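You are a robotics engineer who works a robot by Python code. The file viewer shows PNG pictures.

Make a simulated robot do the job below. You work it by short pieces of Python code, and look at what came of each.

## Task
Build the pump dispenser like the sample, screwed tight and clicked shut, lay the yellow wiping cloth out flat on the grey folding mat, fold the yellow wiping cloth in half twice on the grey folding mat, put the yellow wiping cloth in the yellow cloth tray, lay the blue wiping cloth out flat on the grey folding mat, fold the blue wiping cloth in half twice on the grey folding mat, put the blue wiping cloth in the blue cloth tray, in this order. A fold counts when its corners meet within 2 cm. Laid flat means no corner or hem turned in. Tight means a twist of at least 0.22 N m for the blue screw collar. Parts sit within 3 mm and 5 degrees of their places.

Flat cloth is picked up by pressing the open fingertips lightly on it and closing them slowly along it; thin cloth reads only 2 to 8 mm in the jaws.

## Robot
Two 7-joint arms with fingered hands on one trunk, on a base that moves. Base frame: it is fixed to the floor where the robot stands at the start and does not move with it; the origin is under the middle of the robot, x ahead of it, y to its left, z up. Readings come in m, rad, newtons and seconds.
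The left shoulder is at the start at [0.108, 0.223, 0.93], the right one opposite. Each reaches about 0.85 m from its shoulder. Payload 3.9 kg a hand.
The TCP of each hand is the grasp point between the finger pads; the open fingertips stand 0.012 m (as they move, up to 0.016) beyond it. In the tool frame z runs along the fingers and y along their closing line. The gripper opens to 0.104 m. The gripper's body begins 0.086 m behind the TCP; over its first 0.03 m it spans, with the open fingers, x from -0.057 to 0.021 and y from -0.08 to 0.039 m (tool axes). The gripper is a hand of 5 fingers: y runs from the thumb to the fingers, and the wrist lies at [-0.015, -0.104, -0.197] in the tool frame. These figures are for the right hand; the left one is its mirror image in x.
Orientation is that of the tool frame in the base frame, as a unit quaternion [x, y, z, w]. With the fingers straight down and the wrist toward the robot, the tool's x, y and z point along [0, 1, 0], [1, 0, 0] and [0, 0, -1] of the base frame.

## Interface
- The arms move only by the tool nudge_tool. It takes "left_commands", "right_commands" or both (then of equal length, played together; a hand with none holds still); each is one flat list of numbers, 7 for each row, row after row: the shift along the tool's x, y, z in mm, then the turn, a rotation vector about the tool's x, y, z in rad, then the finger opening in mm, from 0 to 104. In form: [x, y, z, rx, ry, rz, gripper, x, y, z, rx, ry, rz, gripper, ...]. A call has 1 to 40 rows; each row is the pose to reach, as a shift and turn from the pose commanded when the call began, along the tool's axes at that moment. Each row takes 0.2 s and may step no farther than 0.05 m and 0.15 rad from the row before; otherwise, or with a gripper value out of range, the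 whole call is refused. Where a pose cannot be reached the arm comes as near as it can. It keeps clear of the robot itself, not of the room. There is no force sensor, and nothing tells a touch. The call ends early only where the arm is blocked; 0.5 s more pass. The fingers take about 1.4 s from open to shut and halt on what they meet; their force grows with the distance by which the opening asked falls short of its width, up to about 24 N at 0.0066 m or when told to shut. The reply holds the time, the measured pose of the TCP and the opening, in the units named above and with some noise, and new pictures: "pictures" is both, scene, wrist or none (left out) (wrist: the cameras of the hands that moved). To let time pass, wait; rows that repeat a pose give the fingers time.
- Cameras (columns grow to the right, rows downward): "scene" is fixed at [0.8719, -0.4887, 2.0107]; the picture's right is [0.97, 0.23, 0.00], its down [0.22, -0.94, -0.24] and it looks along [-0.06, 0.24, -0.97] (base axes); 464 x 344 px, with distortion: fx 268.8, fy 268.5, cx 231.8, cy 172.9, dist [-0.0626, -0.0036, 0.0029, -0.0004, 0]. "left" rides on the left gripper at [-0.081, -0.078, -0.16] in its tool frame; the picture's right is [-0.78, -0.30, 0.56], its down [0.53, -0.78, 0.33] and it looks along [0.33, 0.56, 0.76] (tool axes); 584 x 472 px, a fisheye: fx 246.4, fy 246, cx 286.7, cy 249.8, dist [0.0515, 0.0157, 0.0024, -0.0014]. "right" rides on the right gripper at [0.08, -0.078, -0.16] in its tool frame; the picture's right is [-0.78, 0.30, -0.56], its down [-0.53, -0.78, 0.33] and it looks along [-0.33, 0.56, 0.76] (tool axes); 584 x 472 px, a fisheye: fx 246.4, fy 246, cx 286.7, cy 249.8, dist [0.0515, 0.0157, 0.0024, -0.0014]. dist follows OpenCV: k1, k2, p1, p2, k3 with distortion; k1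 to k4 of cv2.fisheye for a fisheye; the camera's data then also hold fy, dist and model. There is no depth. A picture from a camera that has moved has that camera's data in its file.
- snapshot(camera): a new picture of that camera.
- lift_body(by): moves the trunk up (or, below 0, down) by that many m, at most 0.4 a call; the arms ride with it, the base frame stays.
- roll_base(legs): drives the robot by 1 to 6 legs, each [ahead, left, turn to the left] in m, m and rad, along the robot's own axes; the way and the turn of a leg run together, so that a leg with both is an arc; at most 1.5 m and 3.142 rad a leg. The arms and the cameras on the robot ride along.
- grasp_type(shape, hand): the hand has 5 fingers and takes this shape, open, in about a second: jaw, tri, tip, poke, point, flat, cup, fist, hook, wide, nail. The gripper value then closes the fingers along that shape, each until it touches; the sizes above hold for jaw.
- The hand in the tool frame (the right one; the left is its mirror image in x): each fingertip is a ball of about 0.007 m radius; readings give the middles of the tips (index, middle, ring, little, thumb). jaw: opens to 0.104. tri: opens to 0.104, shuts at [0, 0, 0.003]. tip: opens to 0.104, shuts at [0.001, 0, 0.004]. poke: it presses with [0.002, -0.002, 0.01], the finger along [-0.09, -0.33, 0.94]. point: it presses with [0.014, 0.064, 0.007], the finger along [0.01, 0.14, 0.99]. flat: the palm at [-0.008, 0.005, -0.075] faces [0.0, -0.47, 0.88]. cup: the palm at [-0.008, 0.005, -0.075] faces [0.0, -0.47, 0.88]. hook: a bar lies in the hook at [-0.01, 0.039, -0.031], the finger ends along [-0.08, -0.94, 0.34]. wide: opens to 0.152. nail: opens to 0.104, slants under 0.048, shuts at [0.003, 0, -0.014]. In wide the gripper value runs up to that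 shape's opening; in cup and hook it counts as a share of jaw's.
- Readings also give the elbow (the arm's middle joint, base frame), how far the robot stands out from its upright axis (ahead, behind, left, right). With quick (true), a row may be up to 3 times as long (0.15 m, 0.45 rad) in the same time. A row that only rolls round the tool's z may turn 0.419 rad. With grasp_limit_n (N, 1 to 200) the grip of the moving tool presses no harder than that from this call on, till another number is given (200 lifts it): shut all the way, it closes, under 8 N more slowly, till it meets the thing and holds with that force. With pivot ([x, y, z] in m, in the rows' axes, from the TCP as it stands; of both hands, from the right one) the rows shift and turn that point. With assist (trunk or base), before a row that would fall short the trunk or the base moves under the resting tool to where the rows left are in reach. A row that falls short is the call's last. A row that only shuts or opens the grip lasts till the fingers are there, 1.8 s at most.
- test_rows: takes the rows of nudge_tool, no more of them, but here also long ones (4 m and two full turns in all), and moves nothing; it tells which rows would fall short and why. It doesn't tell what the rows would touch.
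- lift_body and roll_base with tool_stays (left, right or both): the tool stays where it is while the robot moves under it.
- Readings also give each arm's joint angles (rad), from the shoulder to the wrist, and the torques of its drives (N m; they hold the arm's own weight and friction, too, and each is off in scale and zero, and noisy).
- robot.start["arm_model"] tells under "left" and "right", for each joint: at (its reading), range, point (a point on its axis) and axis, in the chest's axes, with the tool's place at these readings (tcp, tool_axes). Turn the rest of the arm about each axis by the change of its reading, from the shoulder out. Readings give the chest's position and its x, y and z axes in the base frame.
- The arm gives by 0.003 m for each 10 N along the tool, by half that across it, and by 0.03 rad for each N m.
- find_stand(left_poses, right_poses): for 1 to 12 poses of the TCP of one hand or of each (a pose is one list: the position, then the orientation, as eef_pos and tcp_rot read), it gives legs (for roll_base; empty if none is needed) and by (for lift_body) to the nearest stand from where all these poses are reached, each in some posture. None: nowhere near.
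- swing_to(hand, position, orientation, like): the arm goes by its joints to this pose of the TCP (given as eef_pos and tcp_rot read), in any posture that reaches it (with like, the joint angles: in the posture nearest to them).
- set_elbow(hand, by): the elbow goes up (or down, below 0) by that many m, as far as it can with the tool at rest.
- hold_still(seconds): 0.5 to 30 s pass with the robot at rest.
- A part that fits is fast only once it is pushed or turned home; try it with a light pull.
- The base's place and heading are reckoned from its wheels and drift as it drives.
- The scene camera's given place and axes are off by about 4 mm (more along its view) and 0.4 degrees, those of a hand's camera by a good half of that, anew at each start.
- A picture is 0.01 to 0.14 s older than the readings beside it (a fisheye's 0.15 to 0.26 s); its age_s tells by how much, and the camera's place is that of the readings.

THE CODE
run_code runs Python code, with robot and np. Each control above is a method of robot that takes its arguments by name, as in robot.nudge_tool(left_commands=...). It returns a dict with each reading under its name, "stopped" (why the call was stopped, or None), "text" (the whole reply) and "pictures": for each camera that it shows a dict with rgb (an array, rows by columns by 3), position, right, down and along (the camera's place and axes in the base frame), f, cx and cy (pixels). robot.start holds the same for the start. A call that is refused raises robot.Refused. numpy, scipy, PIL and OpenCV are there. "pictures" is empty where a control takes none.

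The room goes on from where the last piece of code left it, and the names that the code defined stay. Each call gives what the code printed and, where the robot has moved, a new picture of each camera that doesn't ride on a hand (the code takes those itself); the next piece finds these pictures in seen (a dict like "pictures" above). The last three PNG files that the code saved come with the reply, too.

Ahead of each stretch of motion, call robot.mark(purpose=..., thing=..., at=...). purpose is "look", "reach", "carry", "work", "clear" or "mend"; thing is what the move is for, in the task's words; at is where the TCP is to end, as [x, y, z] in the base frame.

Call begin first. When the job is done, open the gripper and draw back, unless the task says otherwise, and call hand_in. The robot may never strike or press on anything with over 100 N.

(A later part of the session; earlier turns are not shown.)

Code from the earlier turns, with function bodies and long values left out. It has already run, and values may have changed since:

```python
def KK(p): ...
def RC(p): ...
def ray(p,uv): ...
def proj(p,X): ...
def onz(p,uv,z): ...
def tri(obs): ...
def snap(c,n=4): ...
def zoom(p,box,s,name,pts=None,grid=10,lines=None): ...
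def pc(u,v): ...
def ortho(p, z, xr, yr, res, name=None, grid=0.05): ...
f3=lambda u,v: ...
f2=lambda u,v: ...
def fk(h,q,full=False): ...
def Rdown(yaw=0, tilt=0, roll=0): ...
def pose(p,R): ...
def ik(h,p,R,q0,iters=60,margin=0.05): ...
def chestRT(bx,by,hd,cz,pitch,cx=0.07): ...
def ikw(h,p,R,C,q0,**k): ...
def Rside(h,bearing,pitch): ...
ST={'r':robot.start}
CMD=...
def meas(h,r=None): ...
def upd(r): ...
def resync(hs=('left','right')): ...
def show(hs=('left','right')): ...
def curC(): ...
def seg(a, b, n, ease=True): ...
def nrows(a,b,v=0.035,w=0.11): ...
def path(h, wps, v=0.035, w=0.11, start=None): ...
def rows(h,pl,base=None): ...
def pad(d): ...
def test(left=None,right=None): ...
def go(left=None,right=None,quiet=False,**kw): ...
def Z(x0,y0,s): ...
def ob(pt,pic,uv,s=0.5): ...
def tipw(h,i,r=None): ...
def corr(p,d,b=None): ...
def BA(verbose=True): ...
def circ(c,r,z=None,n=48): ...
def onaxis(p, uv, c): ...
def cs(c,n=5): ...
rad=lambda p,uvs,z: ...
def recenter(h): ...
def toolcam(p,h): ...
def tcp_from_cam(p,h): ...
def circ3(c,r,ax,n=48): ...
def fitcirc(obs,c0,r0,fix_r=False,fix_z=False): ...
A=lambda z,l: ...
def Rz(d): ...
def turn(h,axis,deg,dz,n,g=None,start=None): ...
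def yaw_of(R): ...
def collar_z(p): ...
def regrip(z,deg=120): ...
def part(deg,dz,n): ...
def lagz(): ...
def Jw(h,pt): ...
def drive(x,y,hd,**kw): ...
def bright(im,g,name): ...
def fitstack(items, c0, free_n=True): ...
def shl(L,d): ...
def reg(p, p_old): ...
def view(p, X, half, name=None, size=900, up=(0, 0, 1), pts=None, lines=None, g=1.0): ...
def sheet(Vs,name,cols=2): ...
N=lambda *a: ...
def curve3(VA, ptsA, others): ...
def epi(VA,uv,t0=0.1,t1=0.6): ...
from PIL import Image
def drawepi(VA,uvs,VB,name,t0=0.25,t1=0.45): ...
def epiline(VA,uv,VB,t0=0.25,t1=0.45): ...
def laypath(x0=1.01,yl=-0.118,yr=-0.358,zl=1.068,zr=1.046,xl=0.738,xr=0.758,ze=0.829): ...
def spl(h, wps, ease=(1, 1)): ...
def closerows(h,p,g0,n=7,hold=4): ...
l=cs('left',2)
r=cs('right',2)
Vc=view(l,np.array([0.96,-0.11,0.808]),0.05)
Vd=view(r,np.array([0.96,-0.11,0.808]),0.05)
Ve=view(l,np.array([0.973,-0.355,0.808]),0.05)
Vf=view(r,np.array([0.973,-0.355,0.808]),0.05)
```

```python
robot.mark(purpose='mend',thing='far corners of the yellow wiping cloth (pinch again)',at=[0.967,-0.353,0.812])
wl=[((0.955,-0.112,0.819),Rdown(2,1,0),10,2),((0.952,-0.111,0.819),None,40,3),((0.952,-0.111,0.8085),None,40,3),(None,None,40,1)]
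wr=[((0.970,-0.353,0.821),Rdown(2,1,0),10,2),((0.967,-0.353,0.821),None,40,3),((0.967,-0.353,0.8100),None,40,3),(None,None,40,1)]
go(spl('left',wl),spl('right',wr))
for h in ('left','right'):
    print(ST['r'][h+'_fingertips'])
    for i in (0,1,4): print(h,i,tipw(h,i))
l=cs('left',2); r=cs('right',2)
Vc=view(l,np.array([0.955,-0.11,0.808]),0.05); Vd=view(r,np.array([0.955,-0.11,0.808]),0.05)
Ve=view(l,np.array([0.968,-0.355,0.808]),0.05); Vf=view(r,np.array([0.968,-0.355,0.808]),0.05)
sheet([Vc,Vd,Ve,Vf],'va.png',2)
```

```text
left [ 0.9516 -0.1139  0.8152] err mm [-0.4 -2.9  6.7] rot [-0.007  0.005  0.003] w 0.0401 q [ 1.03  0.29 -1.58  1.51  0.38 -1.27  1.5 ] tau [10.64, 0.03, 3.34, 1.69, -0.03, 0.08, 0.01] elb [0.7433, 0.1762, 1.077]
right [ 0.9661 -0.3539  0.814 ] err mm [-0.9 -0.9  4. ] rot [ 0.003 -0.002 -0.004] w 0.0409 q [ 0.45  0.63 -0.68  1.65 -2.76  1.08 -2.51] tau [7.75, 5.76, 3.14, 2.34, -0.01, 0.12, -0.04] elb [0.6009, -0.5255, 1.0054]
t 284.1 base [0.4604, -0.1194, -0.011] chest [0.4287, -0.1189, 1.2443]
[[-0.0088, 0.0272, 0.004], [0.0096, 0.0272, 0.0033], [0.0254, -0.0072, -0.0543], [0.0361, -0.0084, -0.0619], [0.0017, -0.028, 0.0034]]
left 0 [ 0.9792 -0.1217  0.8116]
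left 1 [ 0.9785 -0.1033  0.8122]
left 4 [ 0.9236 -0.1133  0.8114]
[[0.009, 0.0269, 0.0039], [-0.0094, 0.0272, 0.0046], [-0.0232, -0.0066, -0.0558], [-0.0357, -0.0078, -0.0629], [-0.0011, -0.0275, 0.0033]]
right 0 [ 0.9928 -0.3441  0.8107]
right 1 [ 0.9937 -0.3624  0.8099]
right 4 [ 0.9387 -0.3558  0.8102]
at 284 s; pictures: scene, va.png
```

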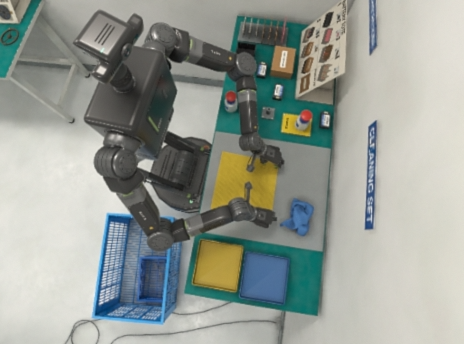

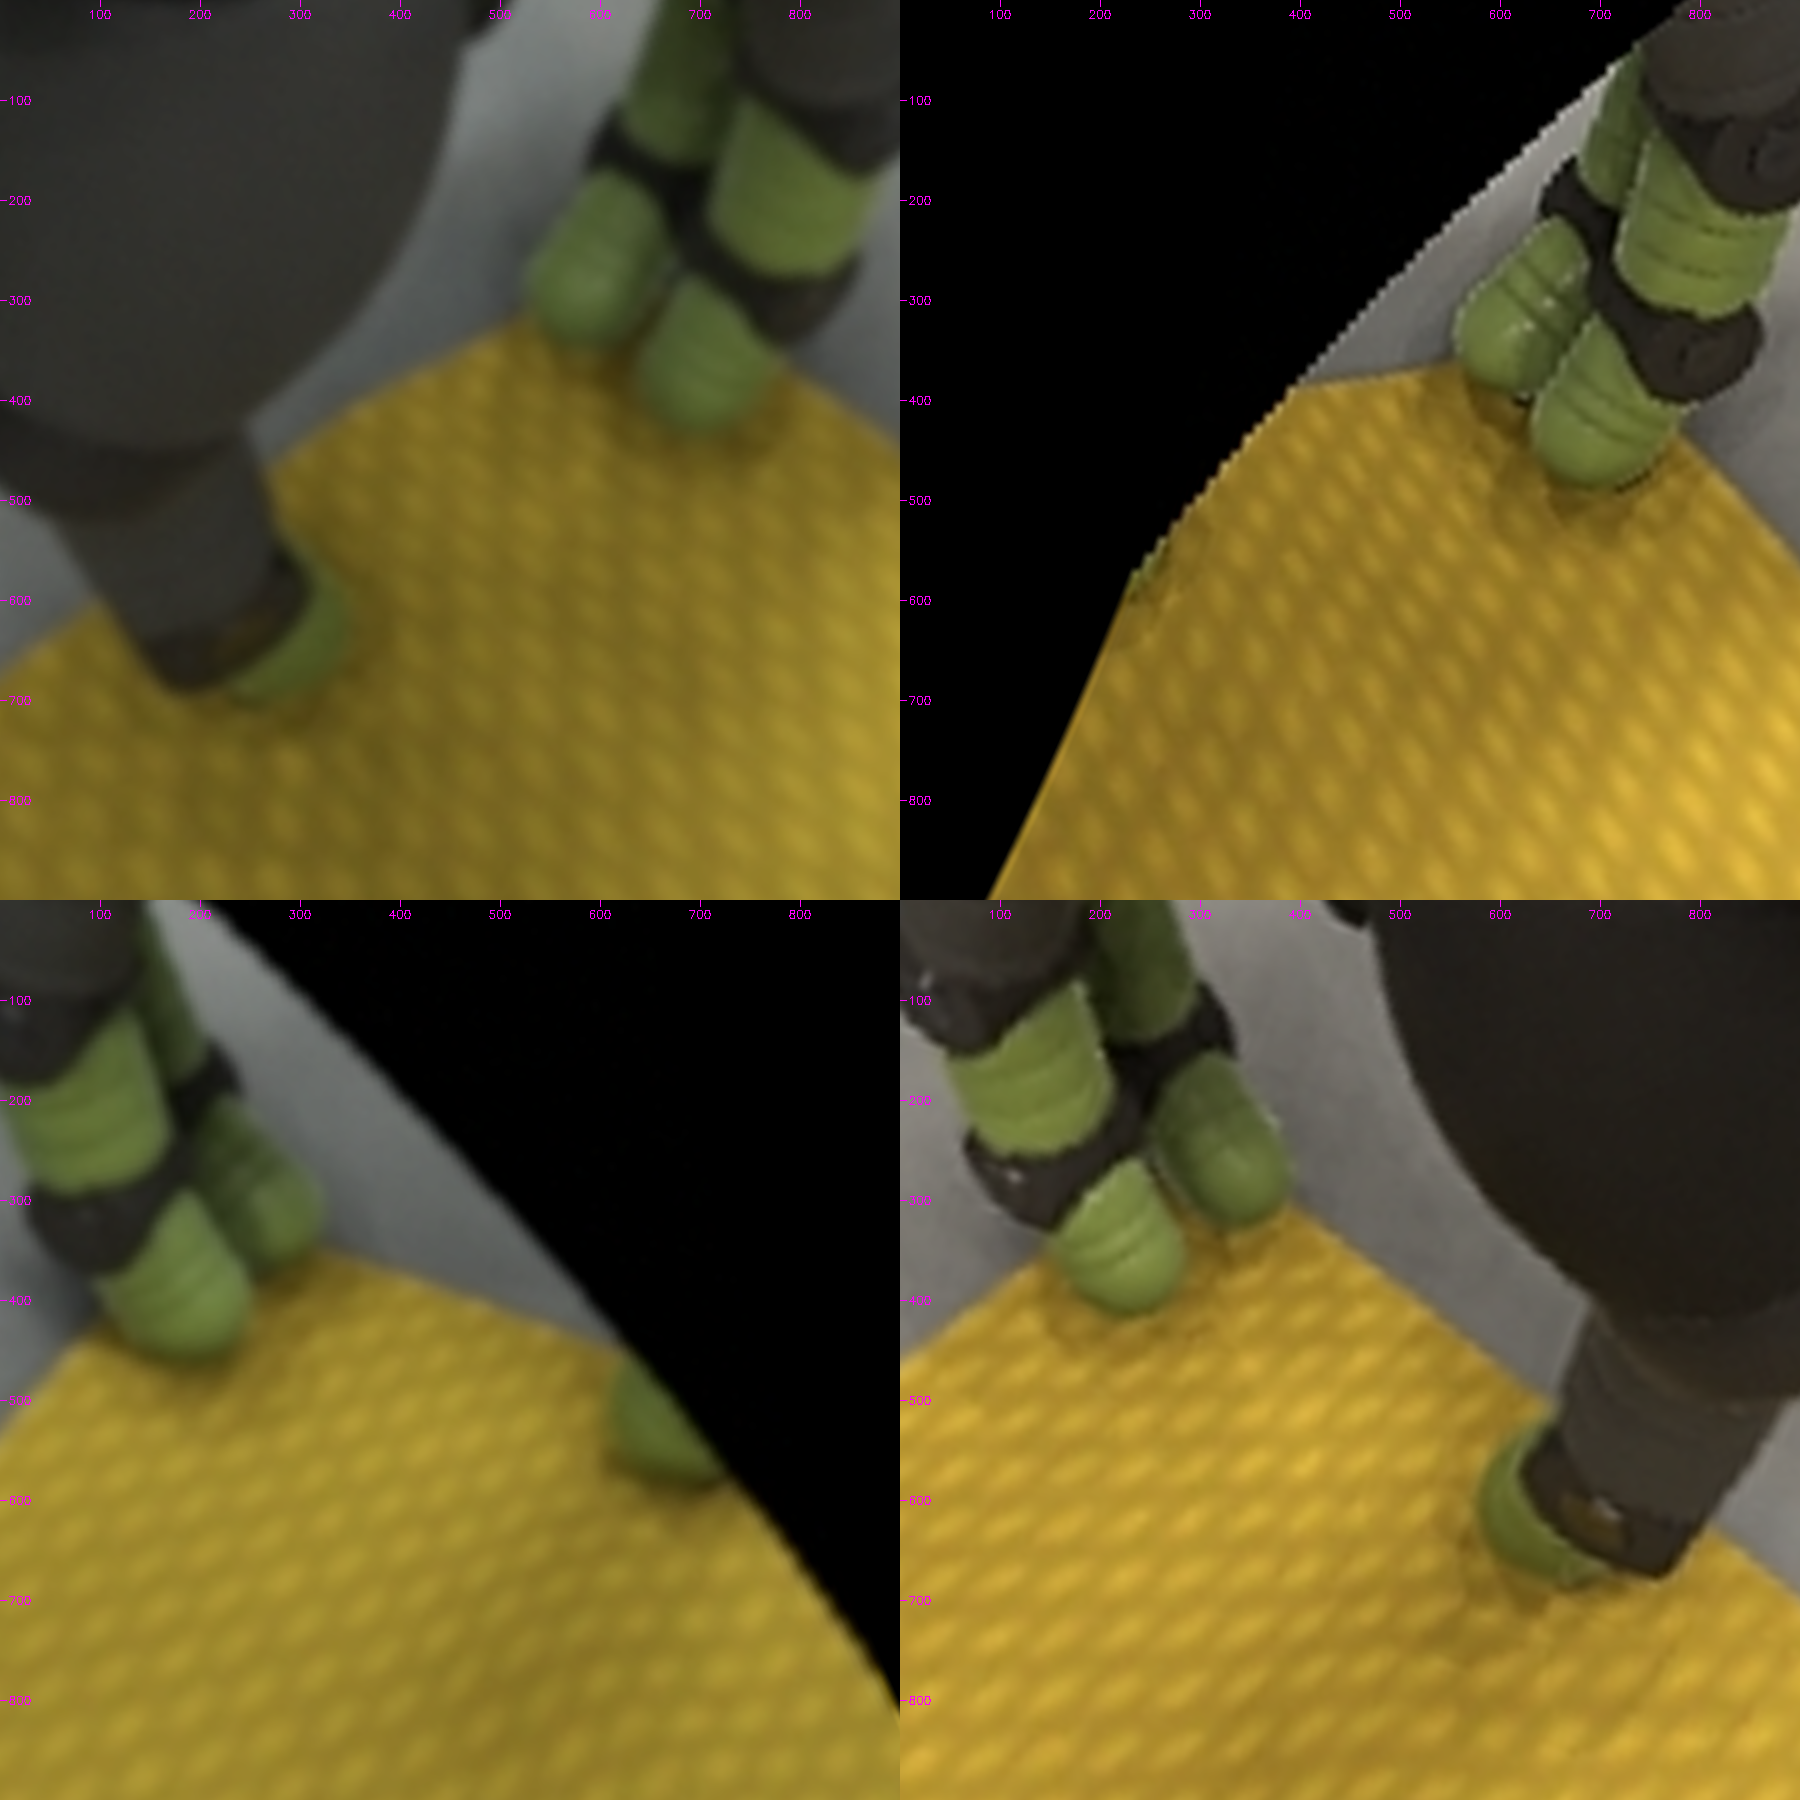

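```python
def griprows(h,gs):
    return [[np.array(CMD[h][0]),CMD[h][1],float(g)] for g in gs]
gs=[36.5,33,29.5,26,22.5,22.5]
go(griprows('left',gs),griprows('right',gs),grasp_limit_n=12)
for h in ('left','right'):
    print(ST['r'][h+'_fingertips'])
l=cs('left',1); r=cs('right',1)
Vc=view(l,np.array([0.955,-0.11,0.808]),0.05); Vd=view(r,np.array([0.955,-0.11,0.808]),0.05)
Ve=view(l,np.array([0.968,-0.355,0.808]),0.05); Vf=view(r,np.array([0.968,-0.355,0.808]),0.05)
sheet([Vc,Vd,Ve,Vf],'va.png',2)
```

```text
left [ 0.9519 -0.1139  0.8124] err mm [-0.1 -2.9  3.9] rot [-0.005 -0.004  0.005] w 0.017 q [ 1.02  0.29 -1.58  1.52  0.36 -1.26  1.5 ] tau [11.85, 0.98, 3.91, 2.31, -0.09, -0.31, -0.03] elb [0.7444, 0.179, 1.0751]
right [ 0.9675 -0.354   0.8126] err mm [ 0.5 -1.   2.6] rot [ 0.005 -0.002 -0.007] w 0.017 q [ 0.45  0.63 -0.68  1.65 -2.76  1.07 -2.5 ] tau [9.12, 5.43, 4.11, 3.0, -0.14, 0.16, 0.0] elb [0.5984, -0.523, 1.005]
t 287.4 base [0.4604, -0.1194, -0.011] chest [0.4303, -0.1212, 1.2433]
[[-0.0081, 0.0119, 0.0018], [0.0087, 0.013, 0.002], [0.0258, -0.0071, -0.0619], [0.0361, -0.0068, -0.0679], [-0.0003, -0.0089, 0.0006]]
[[0.0076, 0.0115, 0.002], [-0.0087, 0.0135, 0.0025], [-0.0247, -0.0056, -0.0619], [-0.0364, -0.0066, -0.0686], [0.0008, -0.0078, 0.0008]]
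at 287 s; pictures: scene, va.png
```

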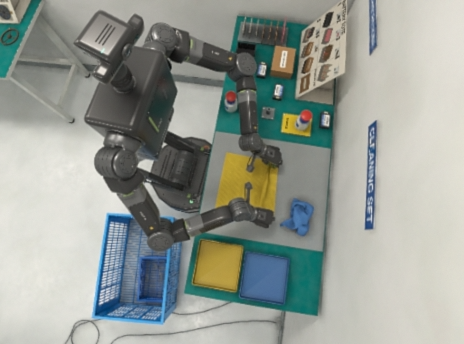

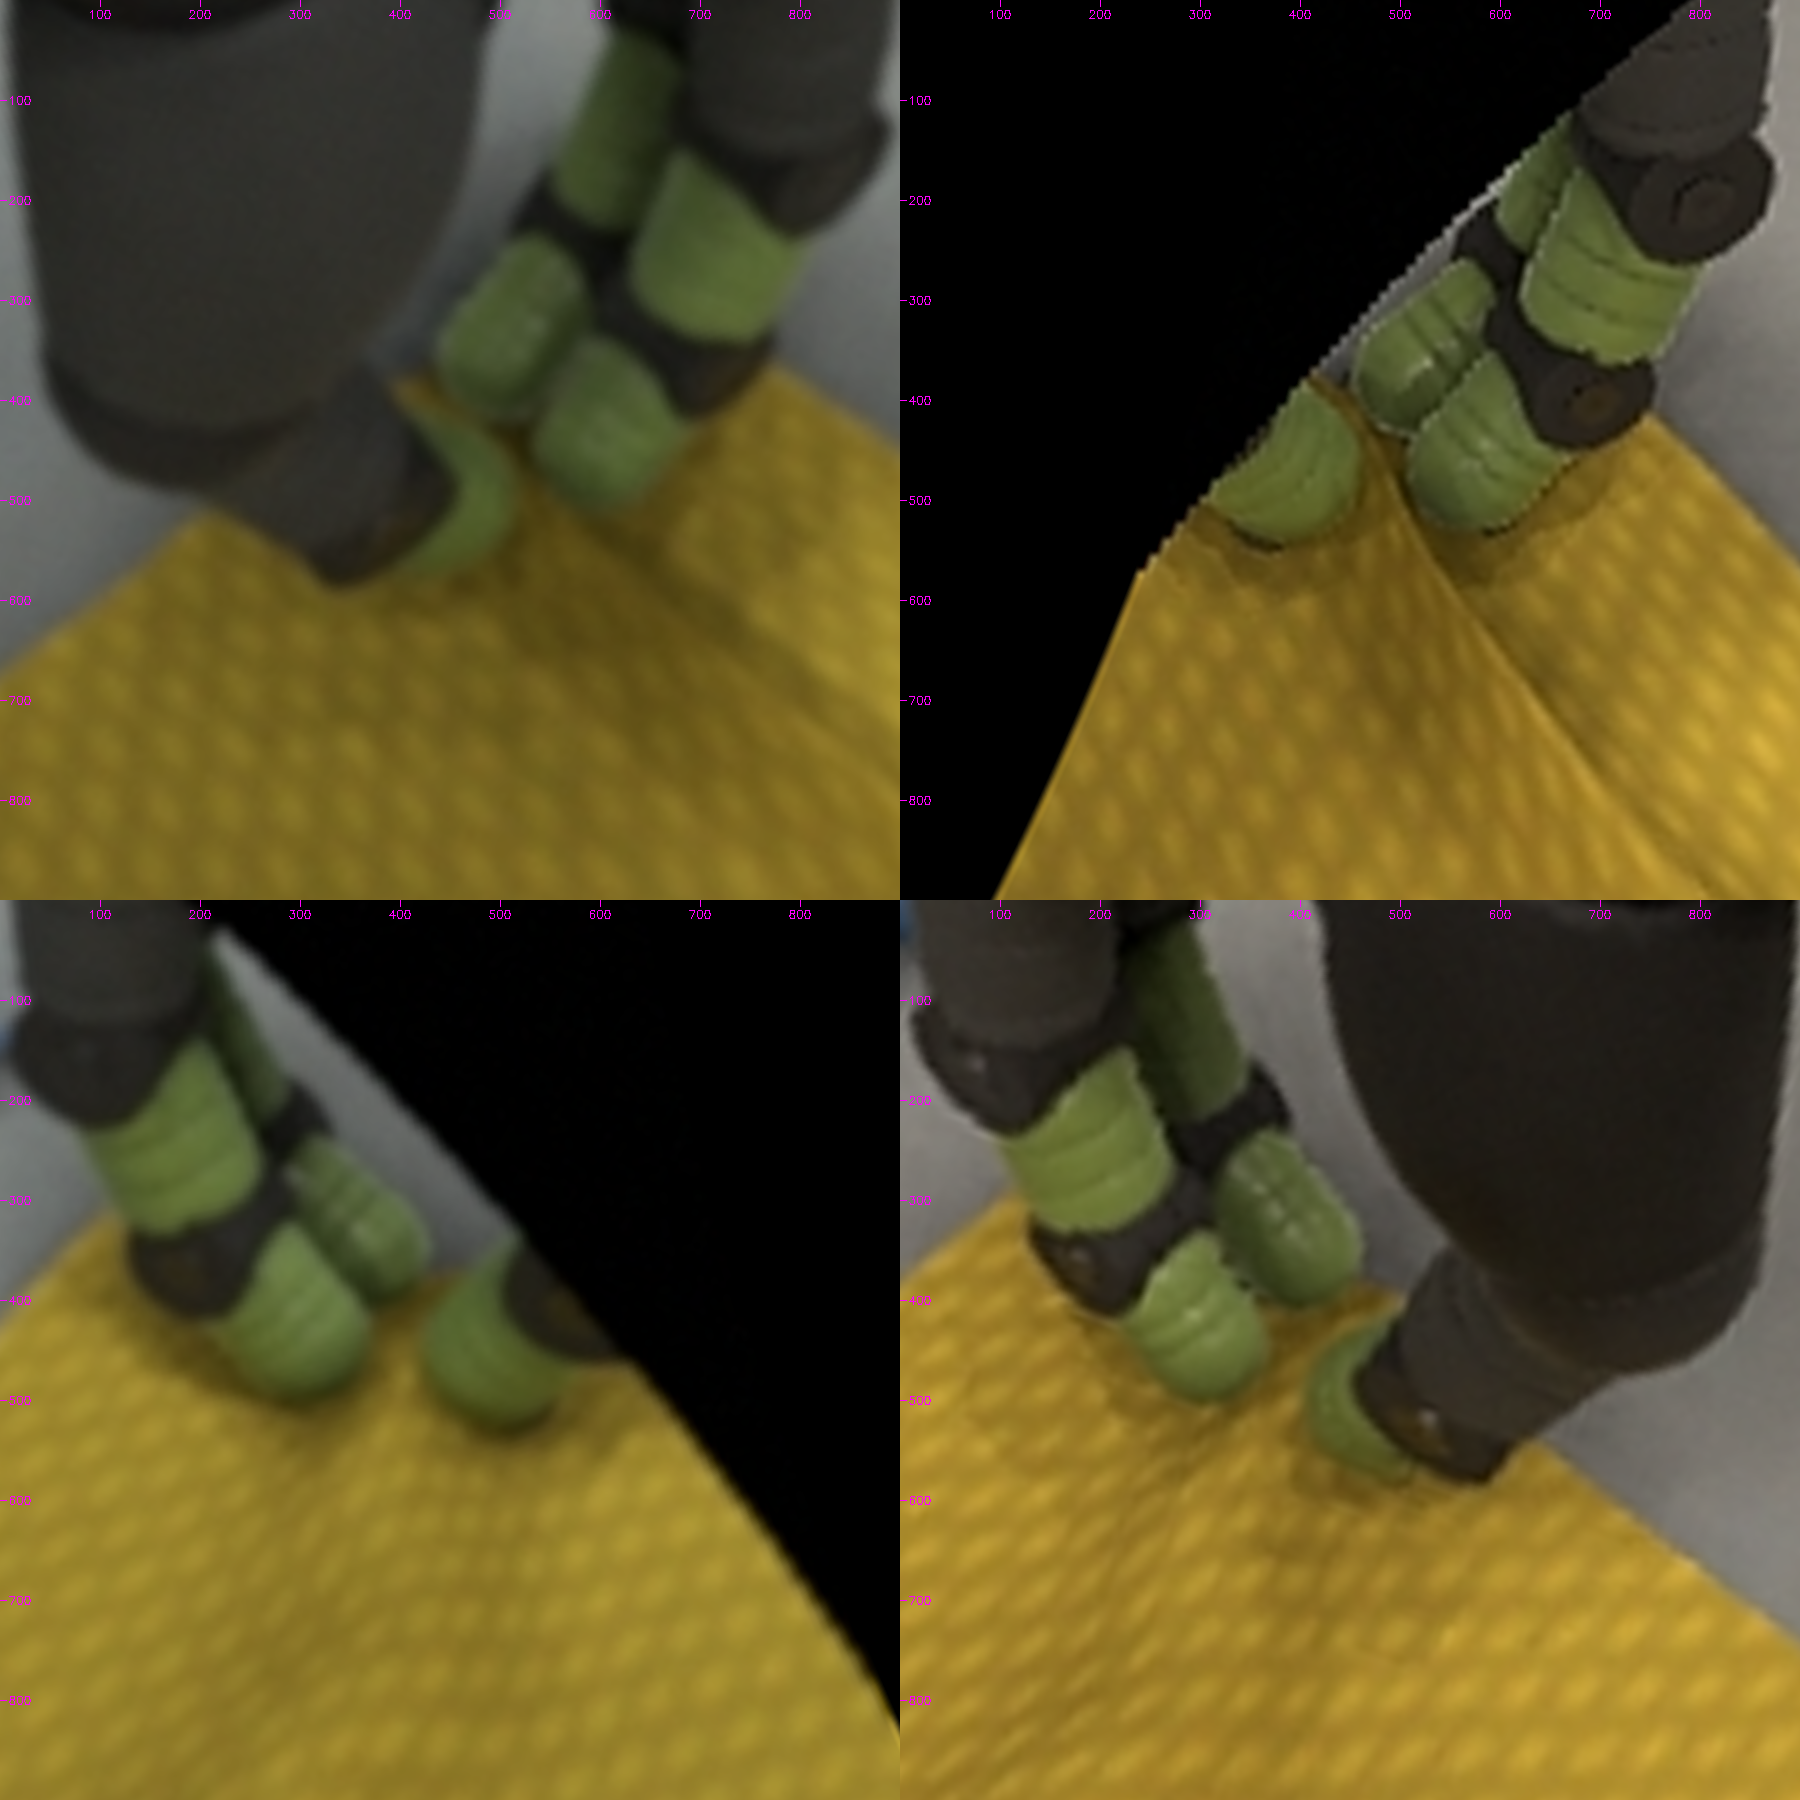

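```python
l=cs('left',3); r=cs('right',3); s=cs('scene',4)
ortho(s,0.804,(0.68,1.08),(-0.44,-0.04),0.0004,'vs.png')
Image.fromarray(l['rgb']).resize((1168,944),Image.LANCZOS).save('l.png')
Image.fromarray(r['rgb']).resize((1168,944),Image.LANCZOS).save('r.png')
```

```text
at 287 s; pictures: vs.png, l.png, r.png
```

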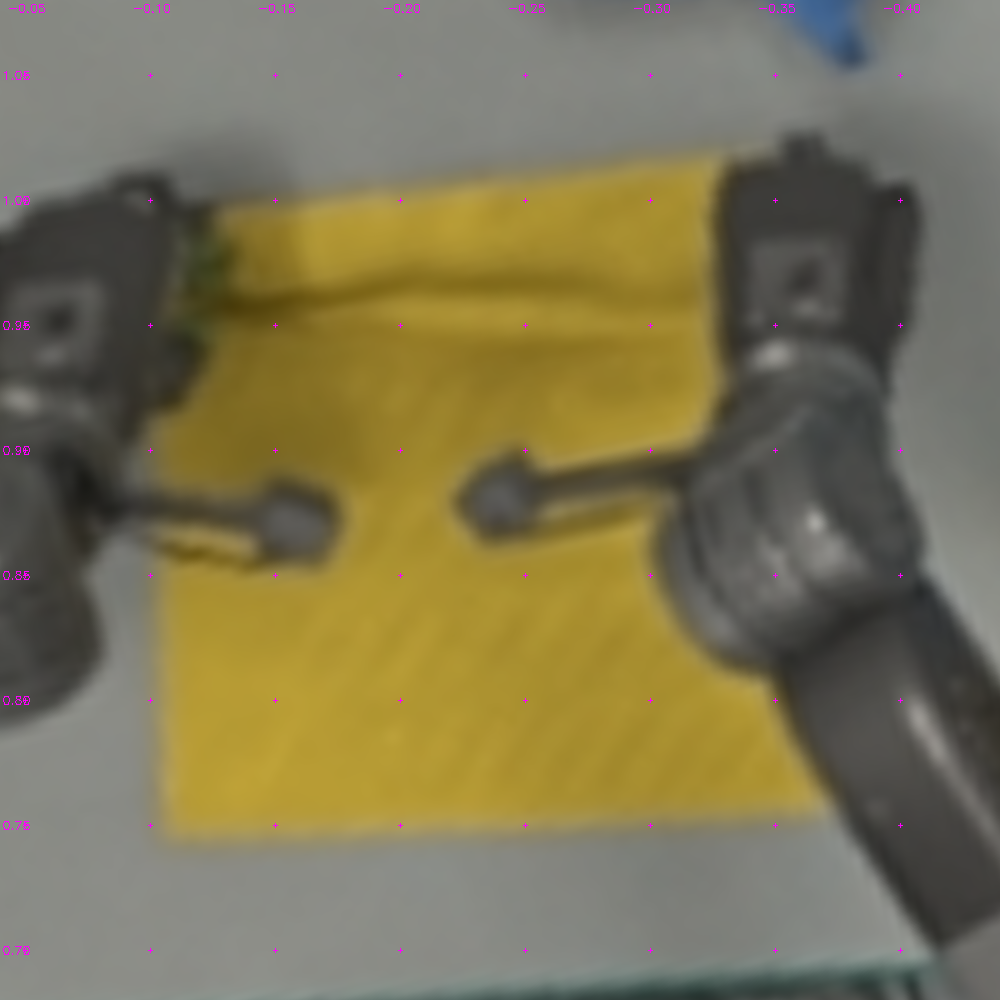

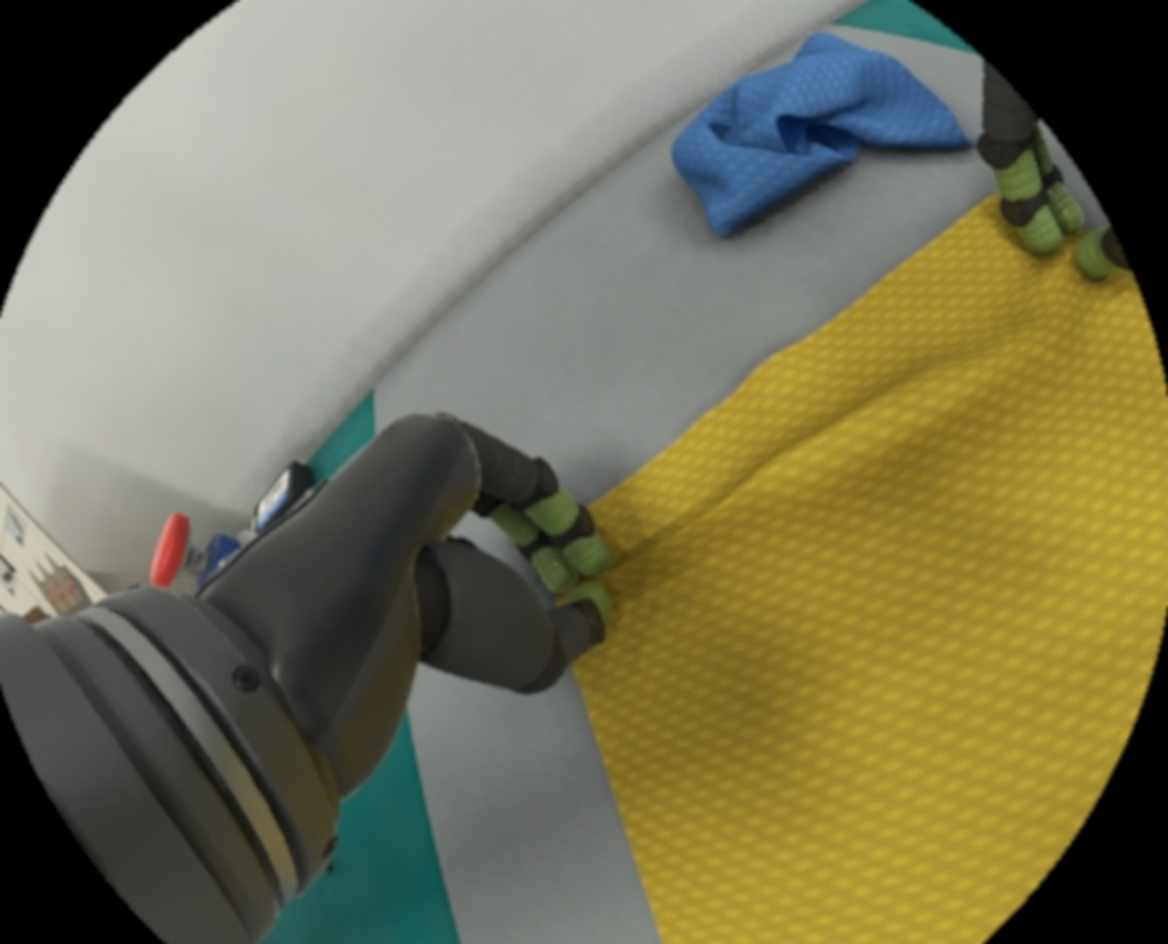

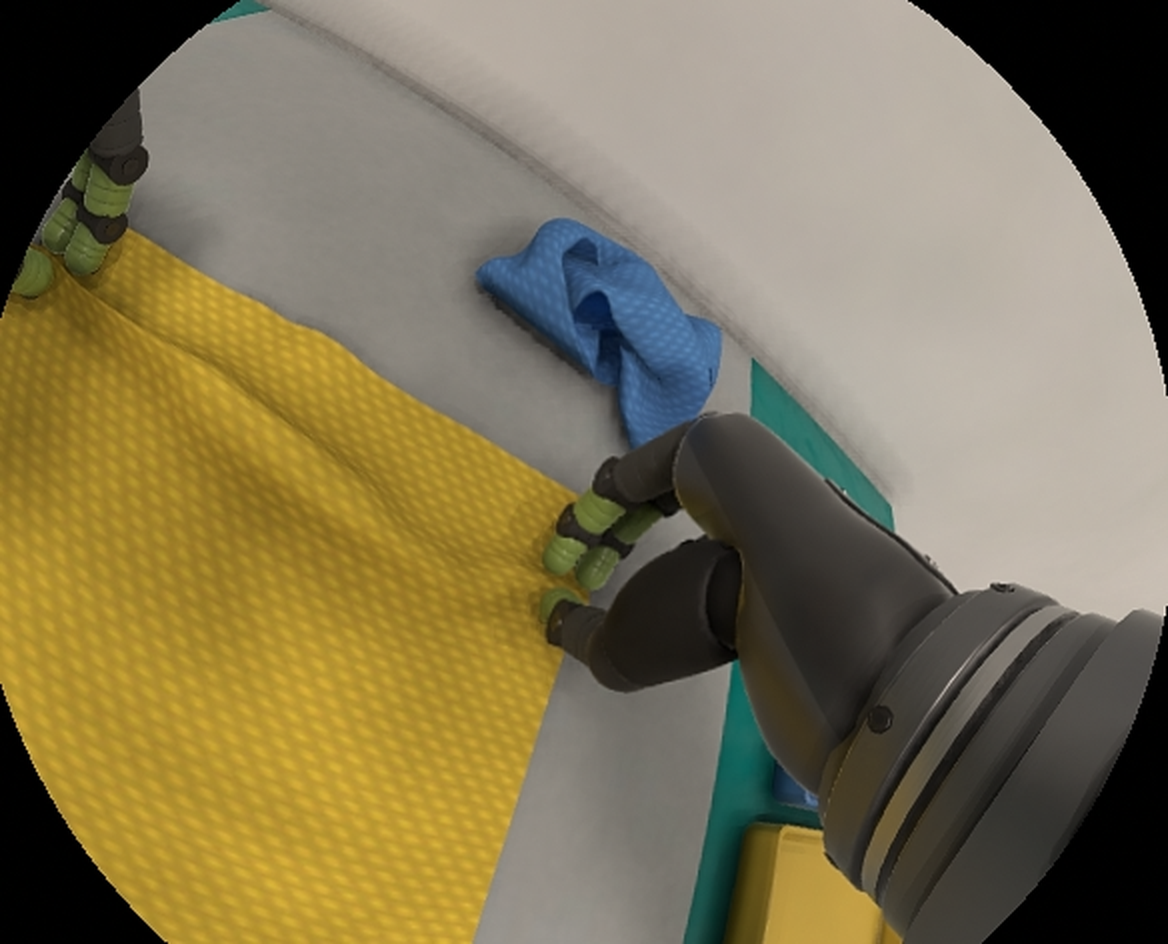

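```python
wl=[((0.952,-0.111,0.820),None,22.5,2),((0.968,-0.110,0.832),Rdown(3,-1,0),30,4)]
wr=[((0.967,-0.353,0.821),None,22.5,2),((0.992,-0.351,0.833),Rdown(3,-1,0),30,4)]
go(spl('left',wl),spl('right',wr))
l=cs('left',3); r=cs('right',3)
Vc=view(l,np.array([0.975,-0.11,0.806]),0.05); Vd=view(r,np.array([0.975,-0.11,0.806]),0.05)
Ve=view(l,np.array([1.0,-0.355,0.806]),0.05); Vf=view(r,np.array([1.0,-0.355,0.806]),0.05)
sheet([Vc,Vd,Ve,Vf],'va.png',2)
Image.fromarray(r['rgb']).resize((1168,944),Image.LANCZOS).save('r.png')
```

```text
left [ 0.9673 -0.1134  0.832 ] err mm [-0.7 -3.4  0. ] rot [-0.004 -0.002  0.001] w 0.0303 q [ 1.06  0.29 -1.54  1.49  0.46 -1.28  1.44] tau [14.89, -0.99, 6.07, 3.03, -0.76, 0.27, 0.16] elb [0.7542, 0.1767, 1.0871]
right [ 0.9919 -0.3517  0.8313] err mm [-0.1 -0.7 -1.7] rot [-0.001  0.004 -0.006] w 0.0315 q [ 0.59  0.63 -0.75  1.58 -2.66  1.11 -2.54] tau [13.81, 5.24, 6.44, 4.52, -0.25, -0.54, 0.03] elb [0.6289, -0.5251, 1.024]
t 289.3 base [0.4604, -0.1194, -0.011] chest [0.4312, -0.1199, 1.2428]
at 289 s; pictures: scene, va.png, r.png
```

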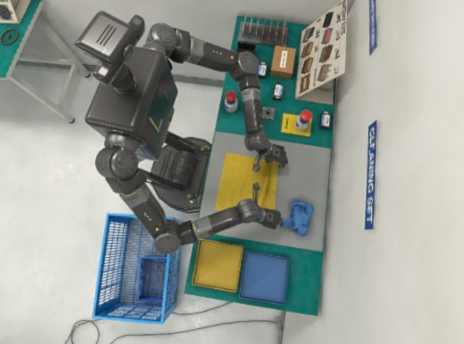

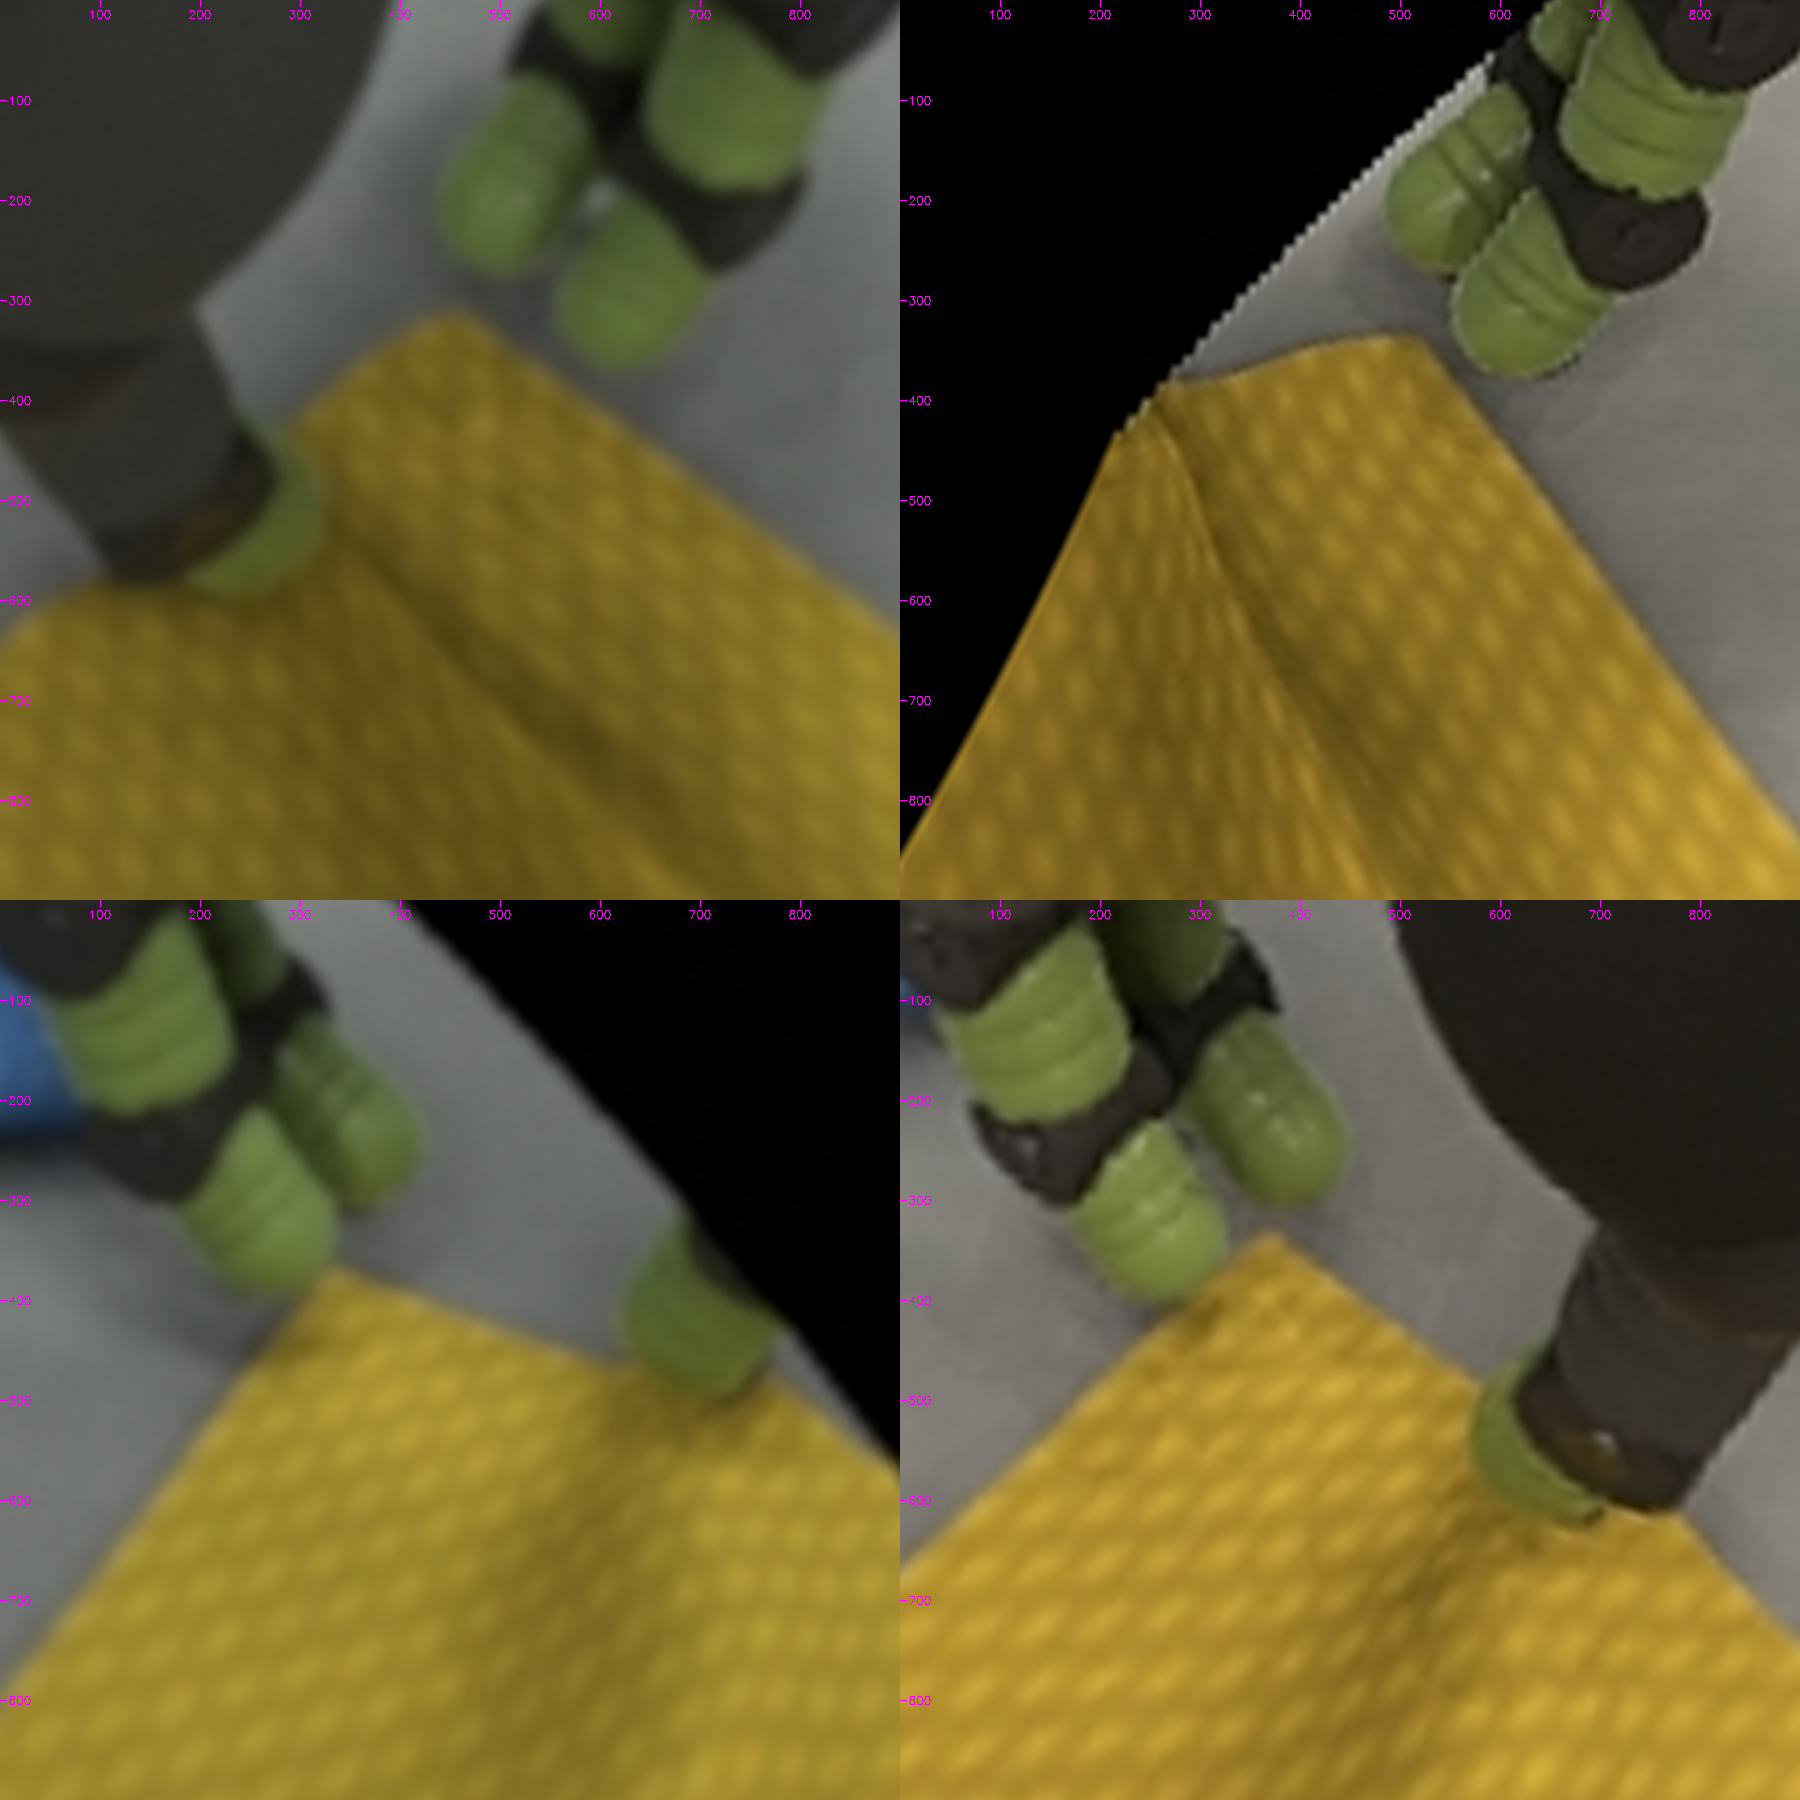

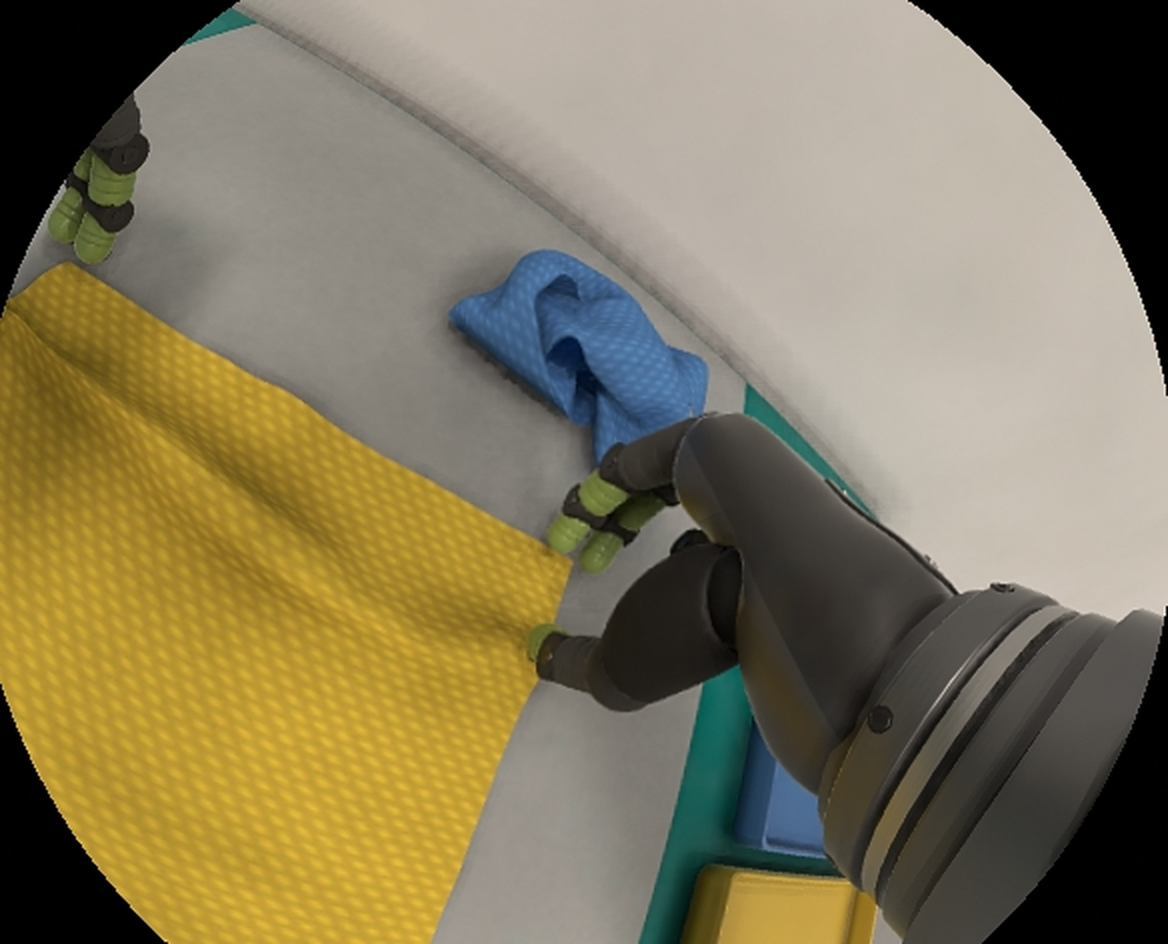

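```python
print('C',tri([(Vc,(462,305)),(Vd,(520,337))]),onz(Vc,(462,305),0.805))
print('B',tri([(Ve,(336,368)),(Vf,(368,230))]),tri([(Ve,(336,368)),(Vf,(368,330))]),onz(Vf,(368,330),0.805))
for h in ('left','right'):
    for i in (0,1,4): print(h,i,tipw(h,i))
ortho(r,0.806,(0.90,1.05),(-0.40,-0.07),0.00025,'va.png',grid=0.02)
ortho(l,0.806,(0.90,1.05),(-0.40,-0.07),0.00025,'vb.png',grid=0.02)
s=cs('scene',4); ortho(s,0.804,(0.68,1.08),(-0.44,-0.04),0.0004,'vs.png')
```

```text
C (array([ 0.9889, -0.0968,  0.8067]), [array([-0.4,  0.6]), array([ 0.6, -0.5])]) [ 0.9898 -0.0958  0.805 ]
B (array([ 1.0361, -0.378 ,  0.7868]), [array([-26.8, -24.6]), array([21.7, 28.6])]) (array([ 1.0185, -0.3594,  0.8058]), [array([-0.7, -0.5]), array([0.6, 0.6])]) [ 1.0191 -0.3598  0.805 ]
left 0 [ 0.9892 -0.1217  0.8276]
left 1 [ 0.9888 -0.1037  0.8288]
left 4 [ 0.9447 -0.1148  0.8291]
right 0 [ 1.0129 -0.3415  0.828 ]
right 1 [ 1.0144 -0.3606  0.8274]
right 4 [ 0.9689 -0.3529  0.8285]
at 289 s; pictures: va.png, vb.png, vs.png
```

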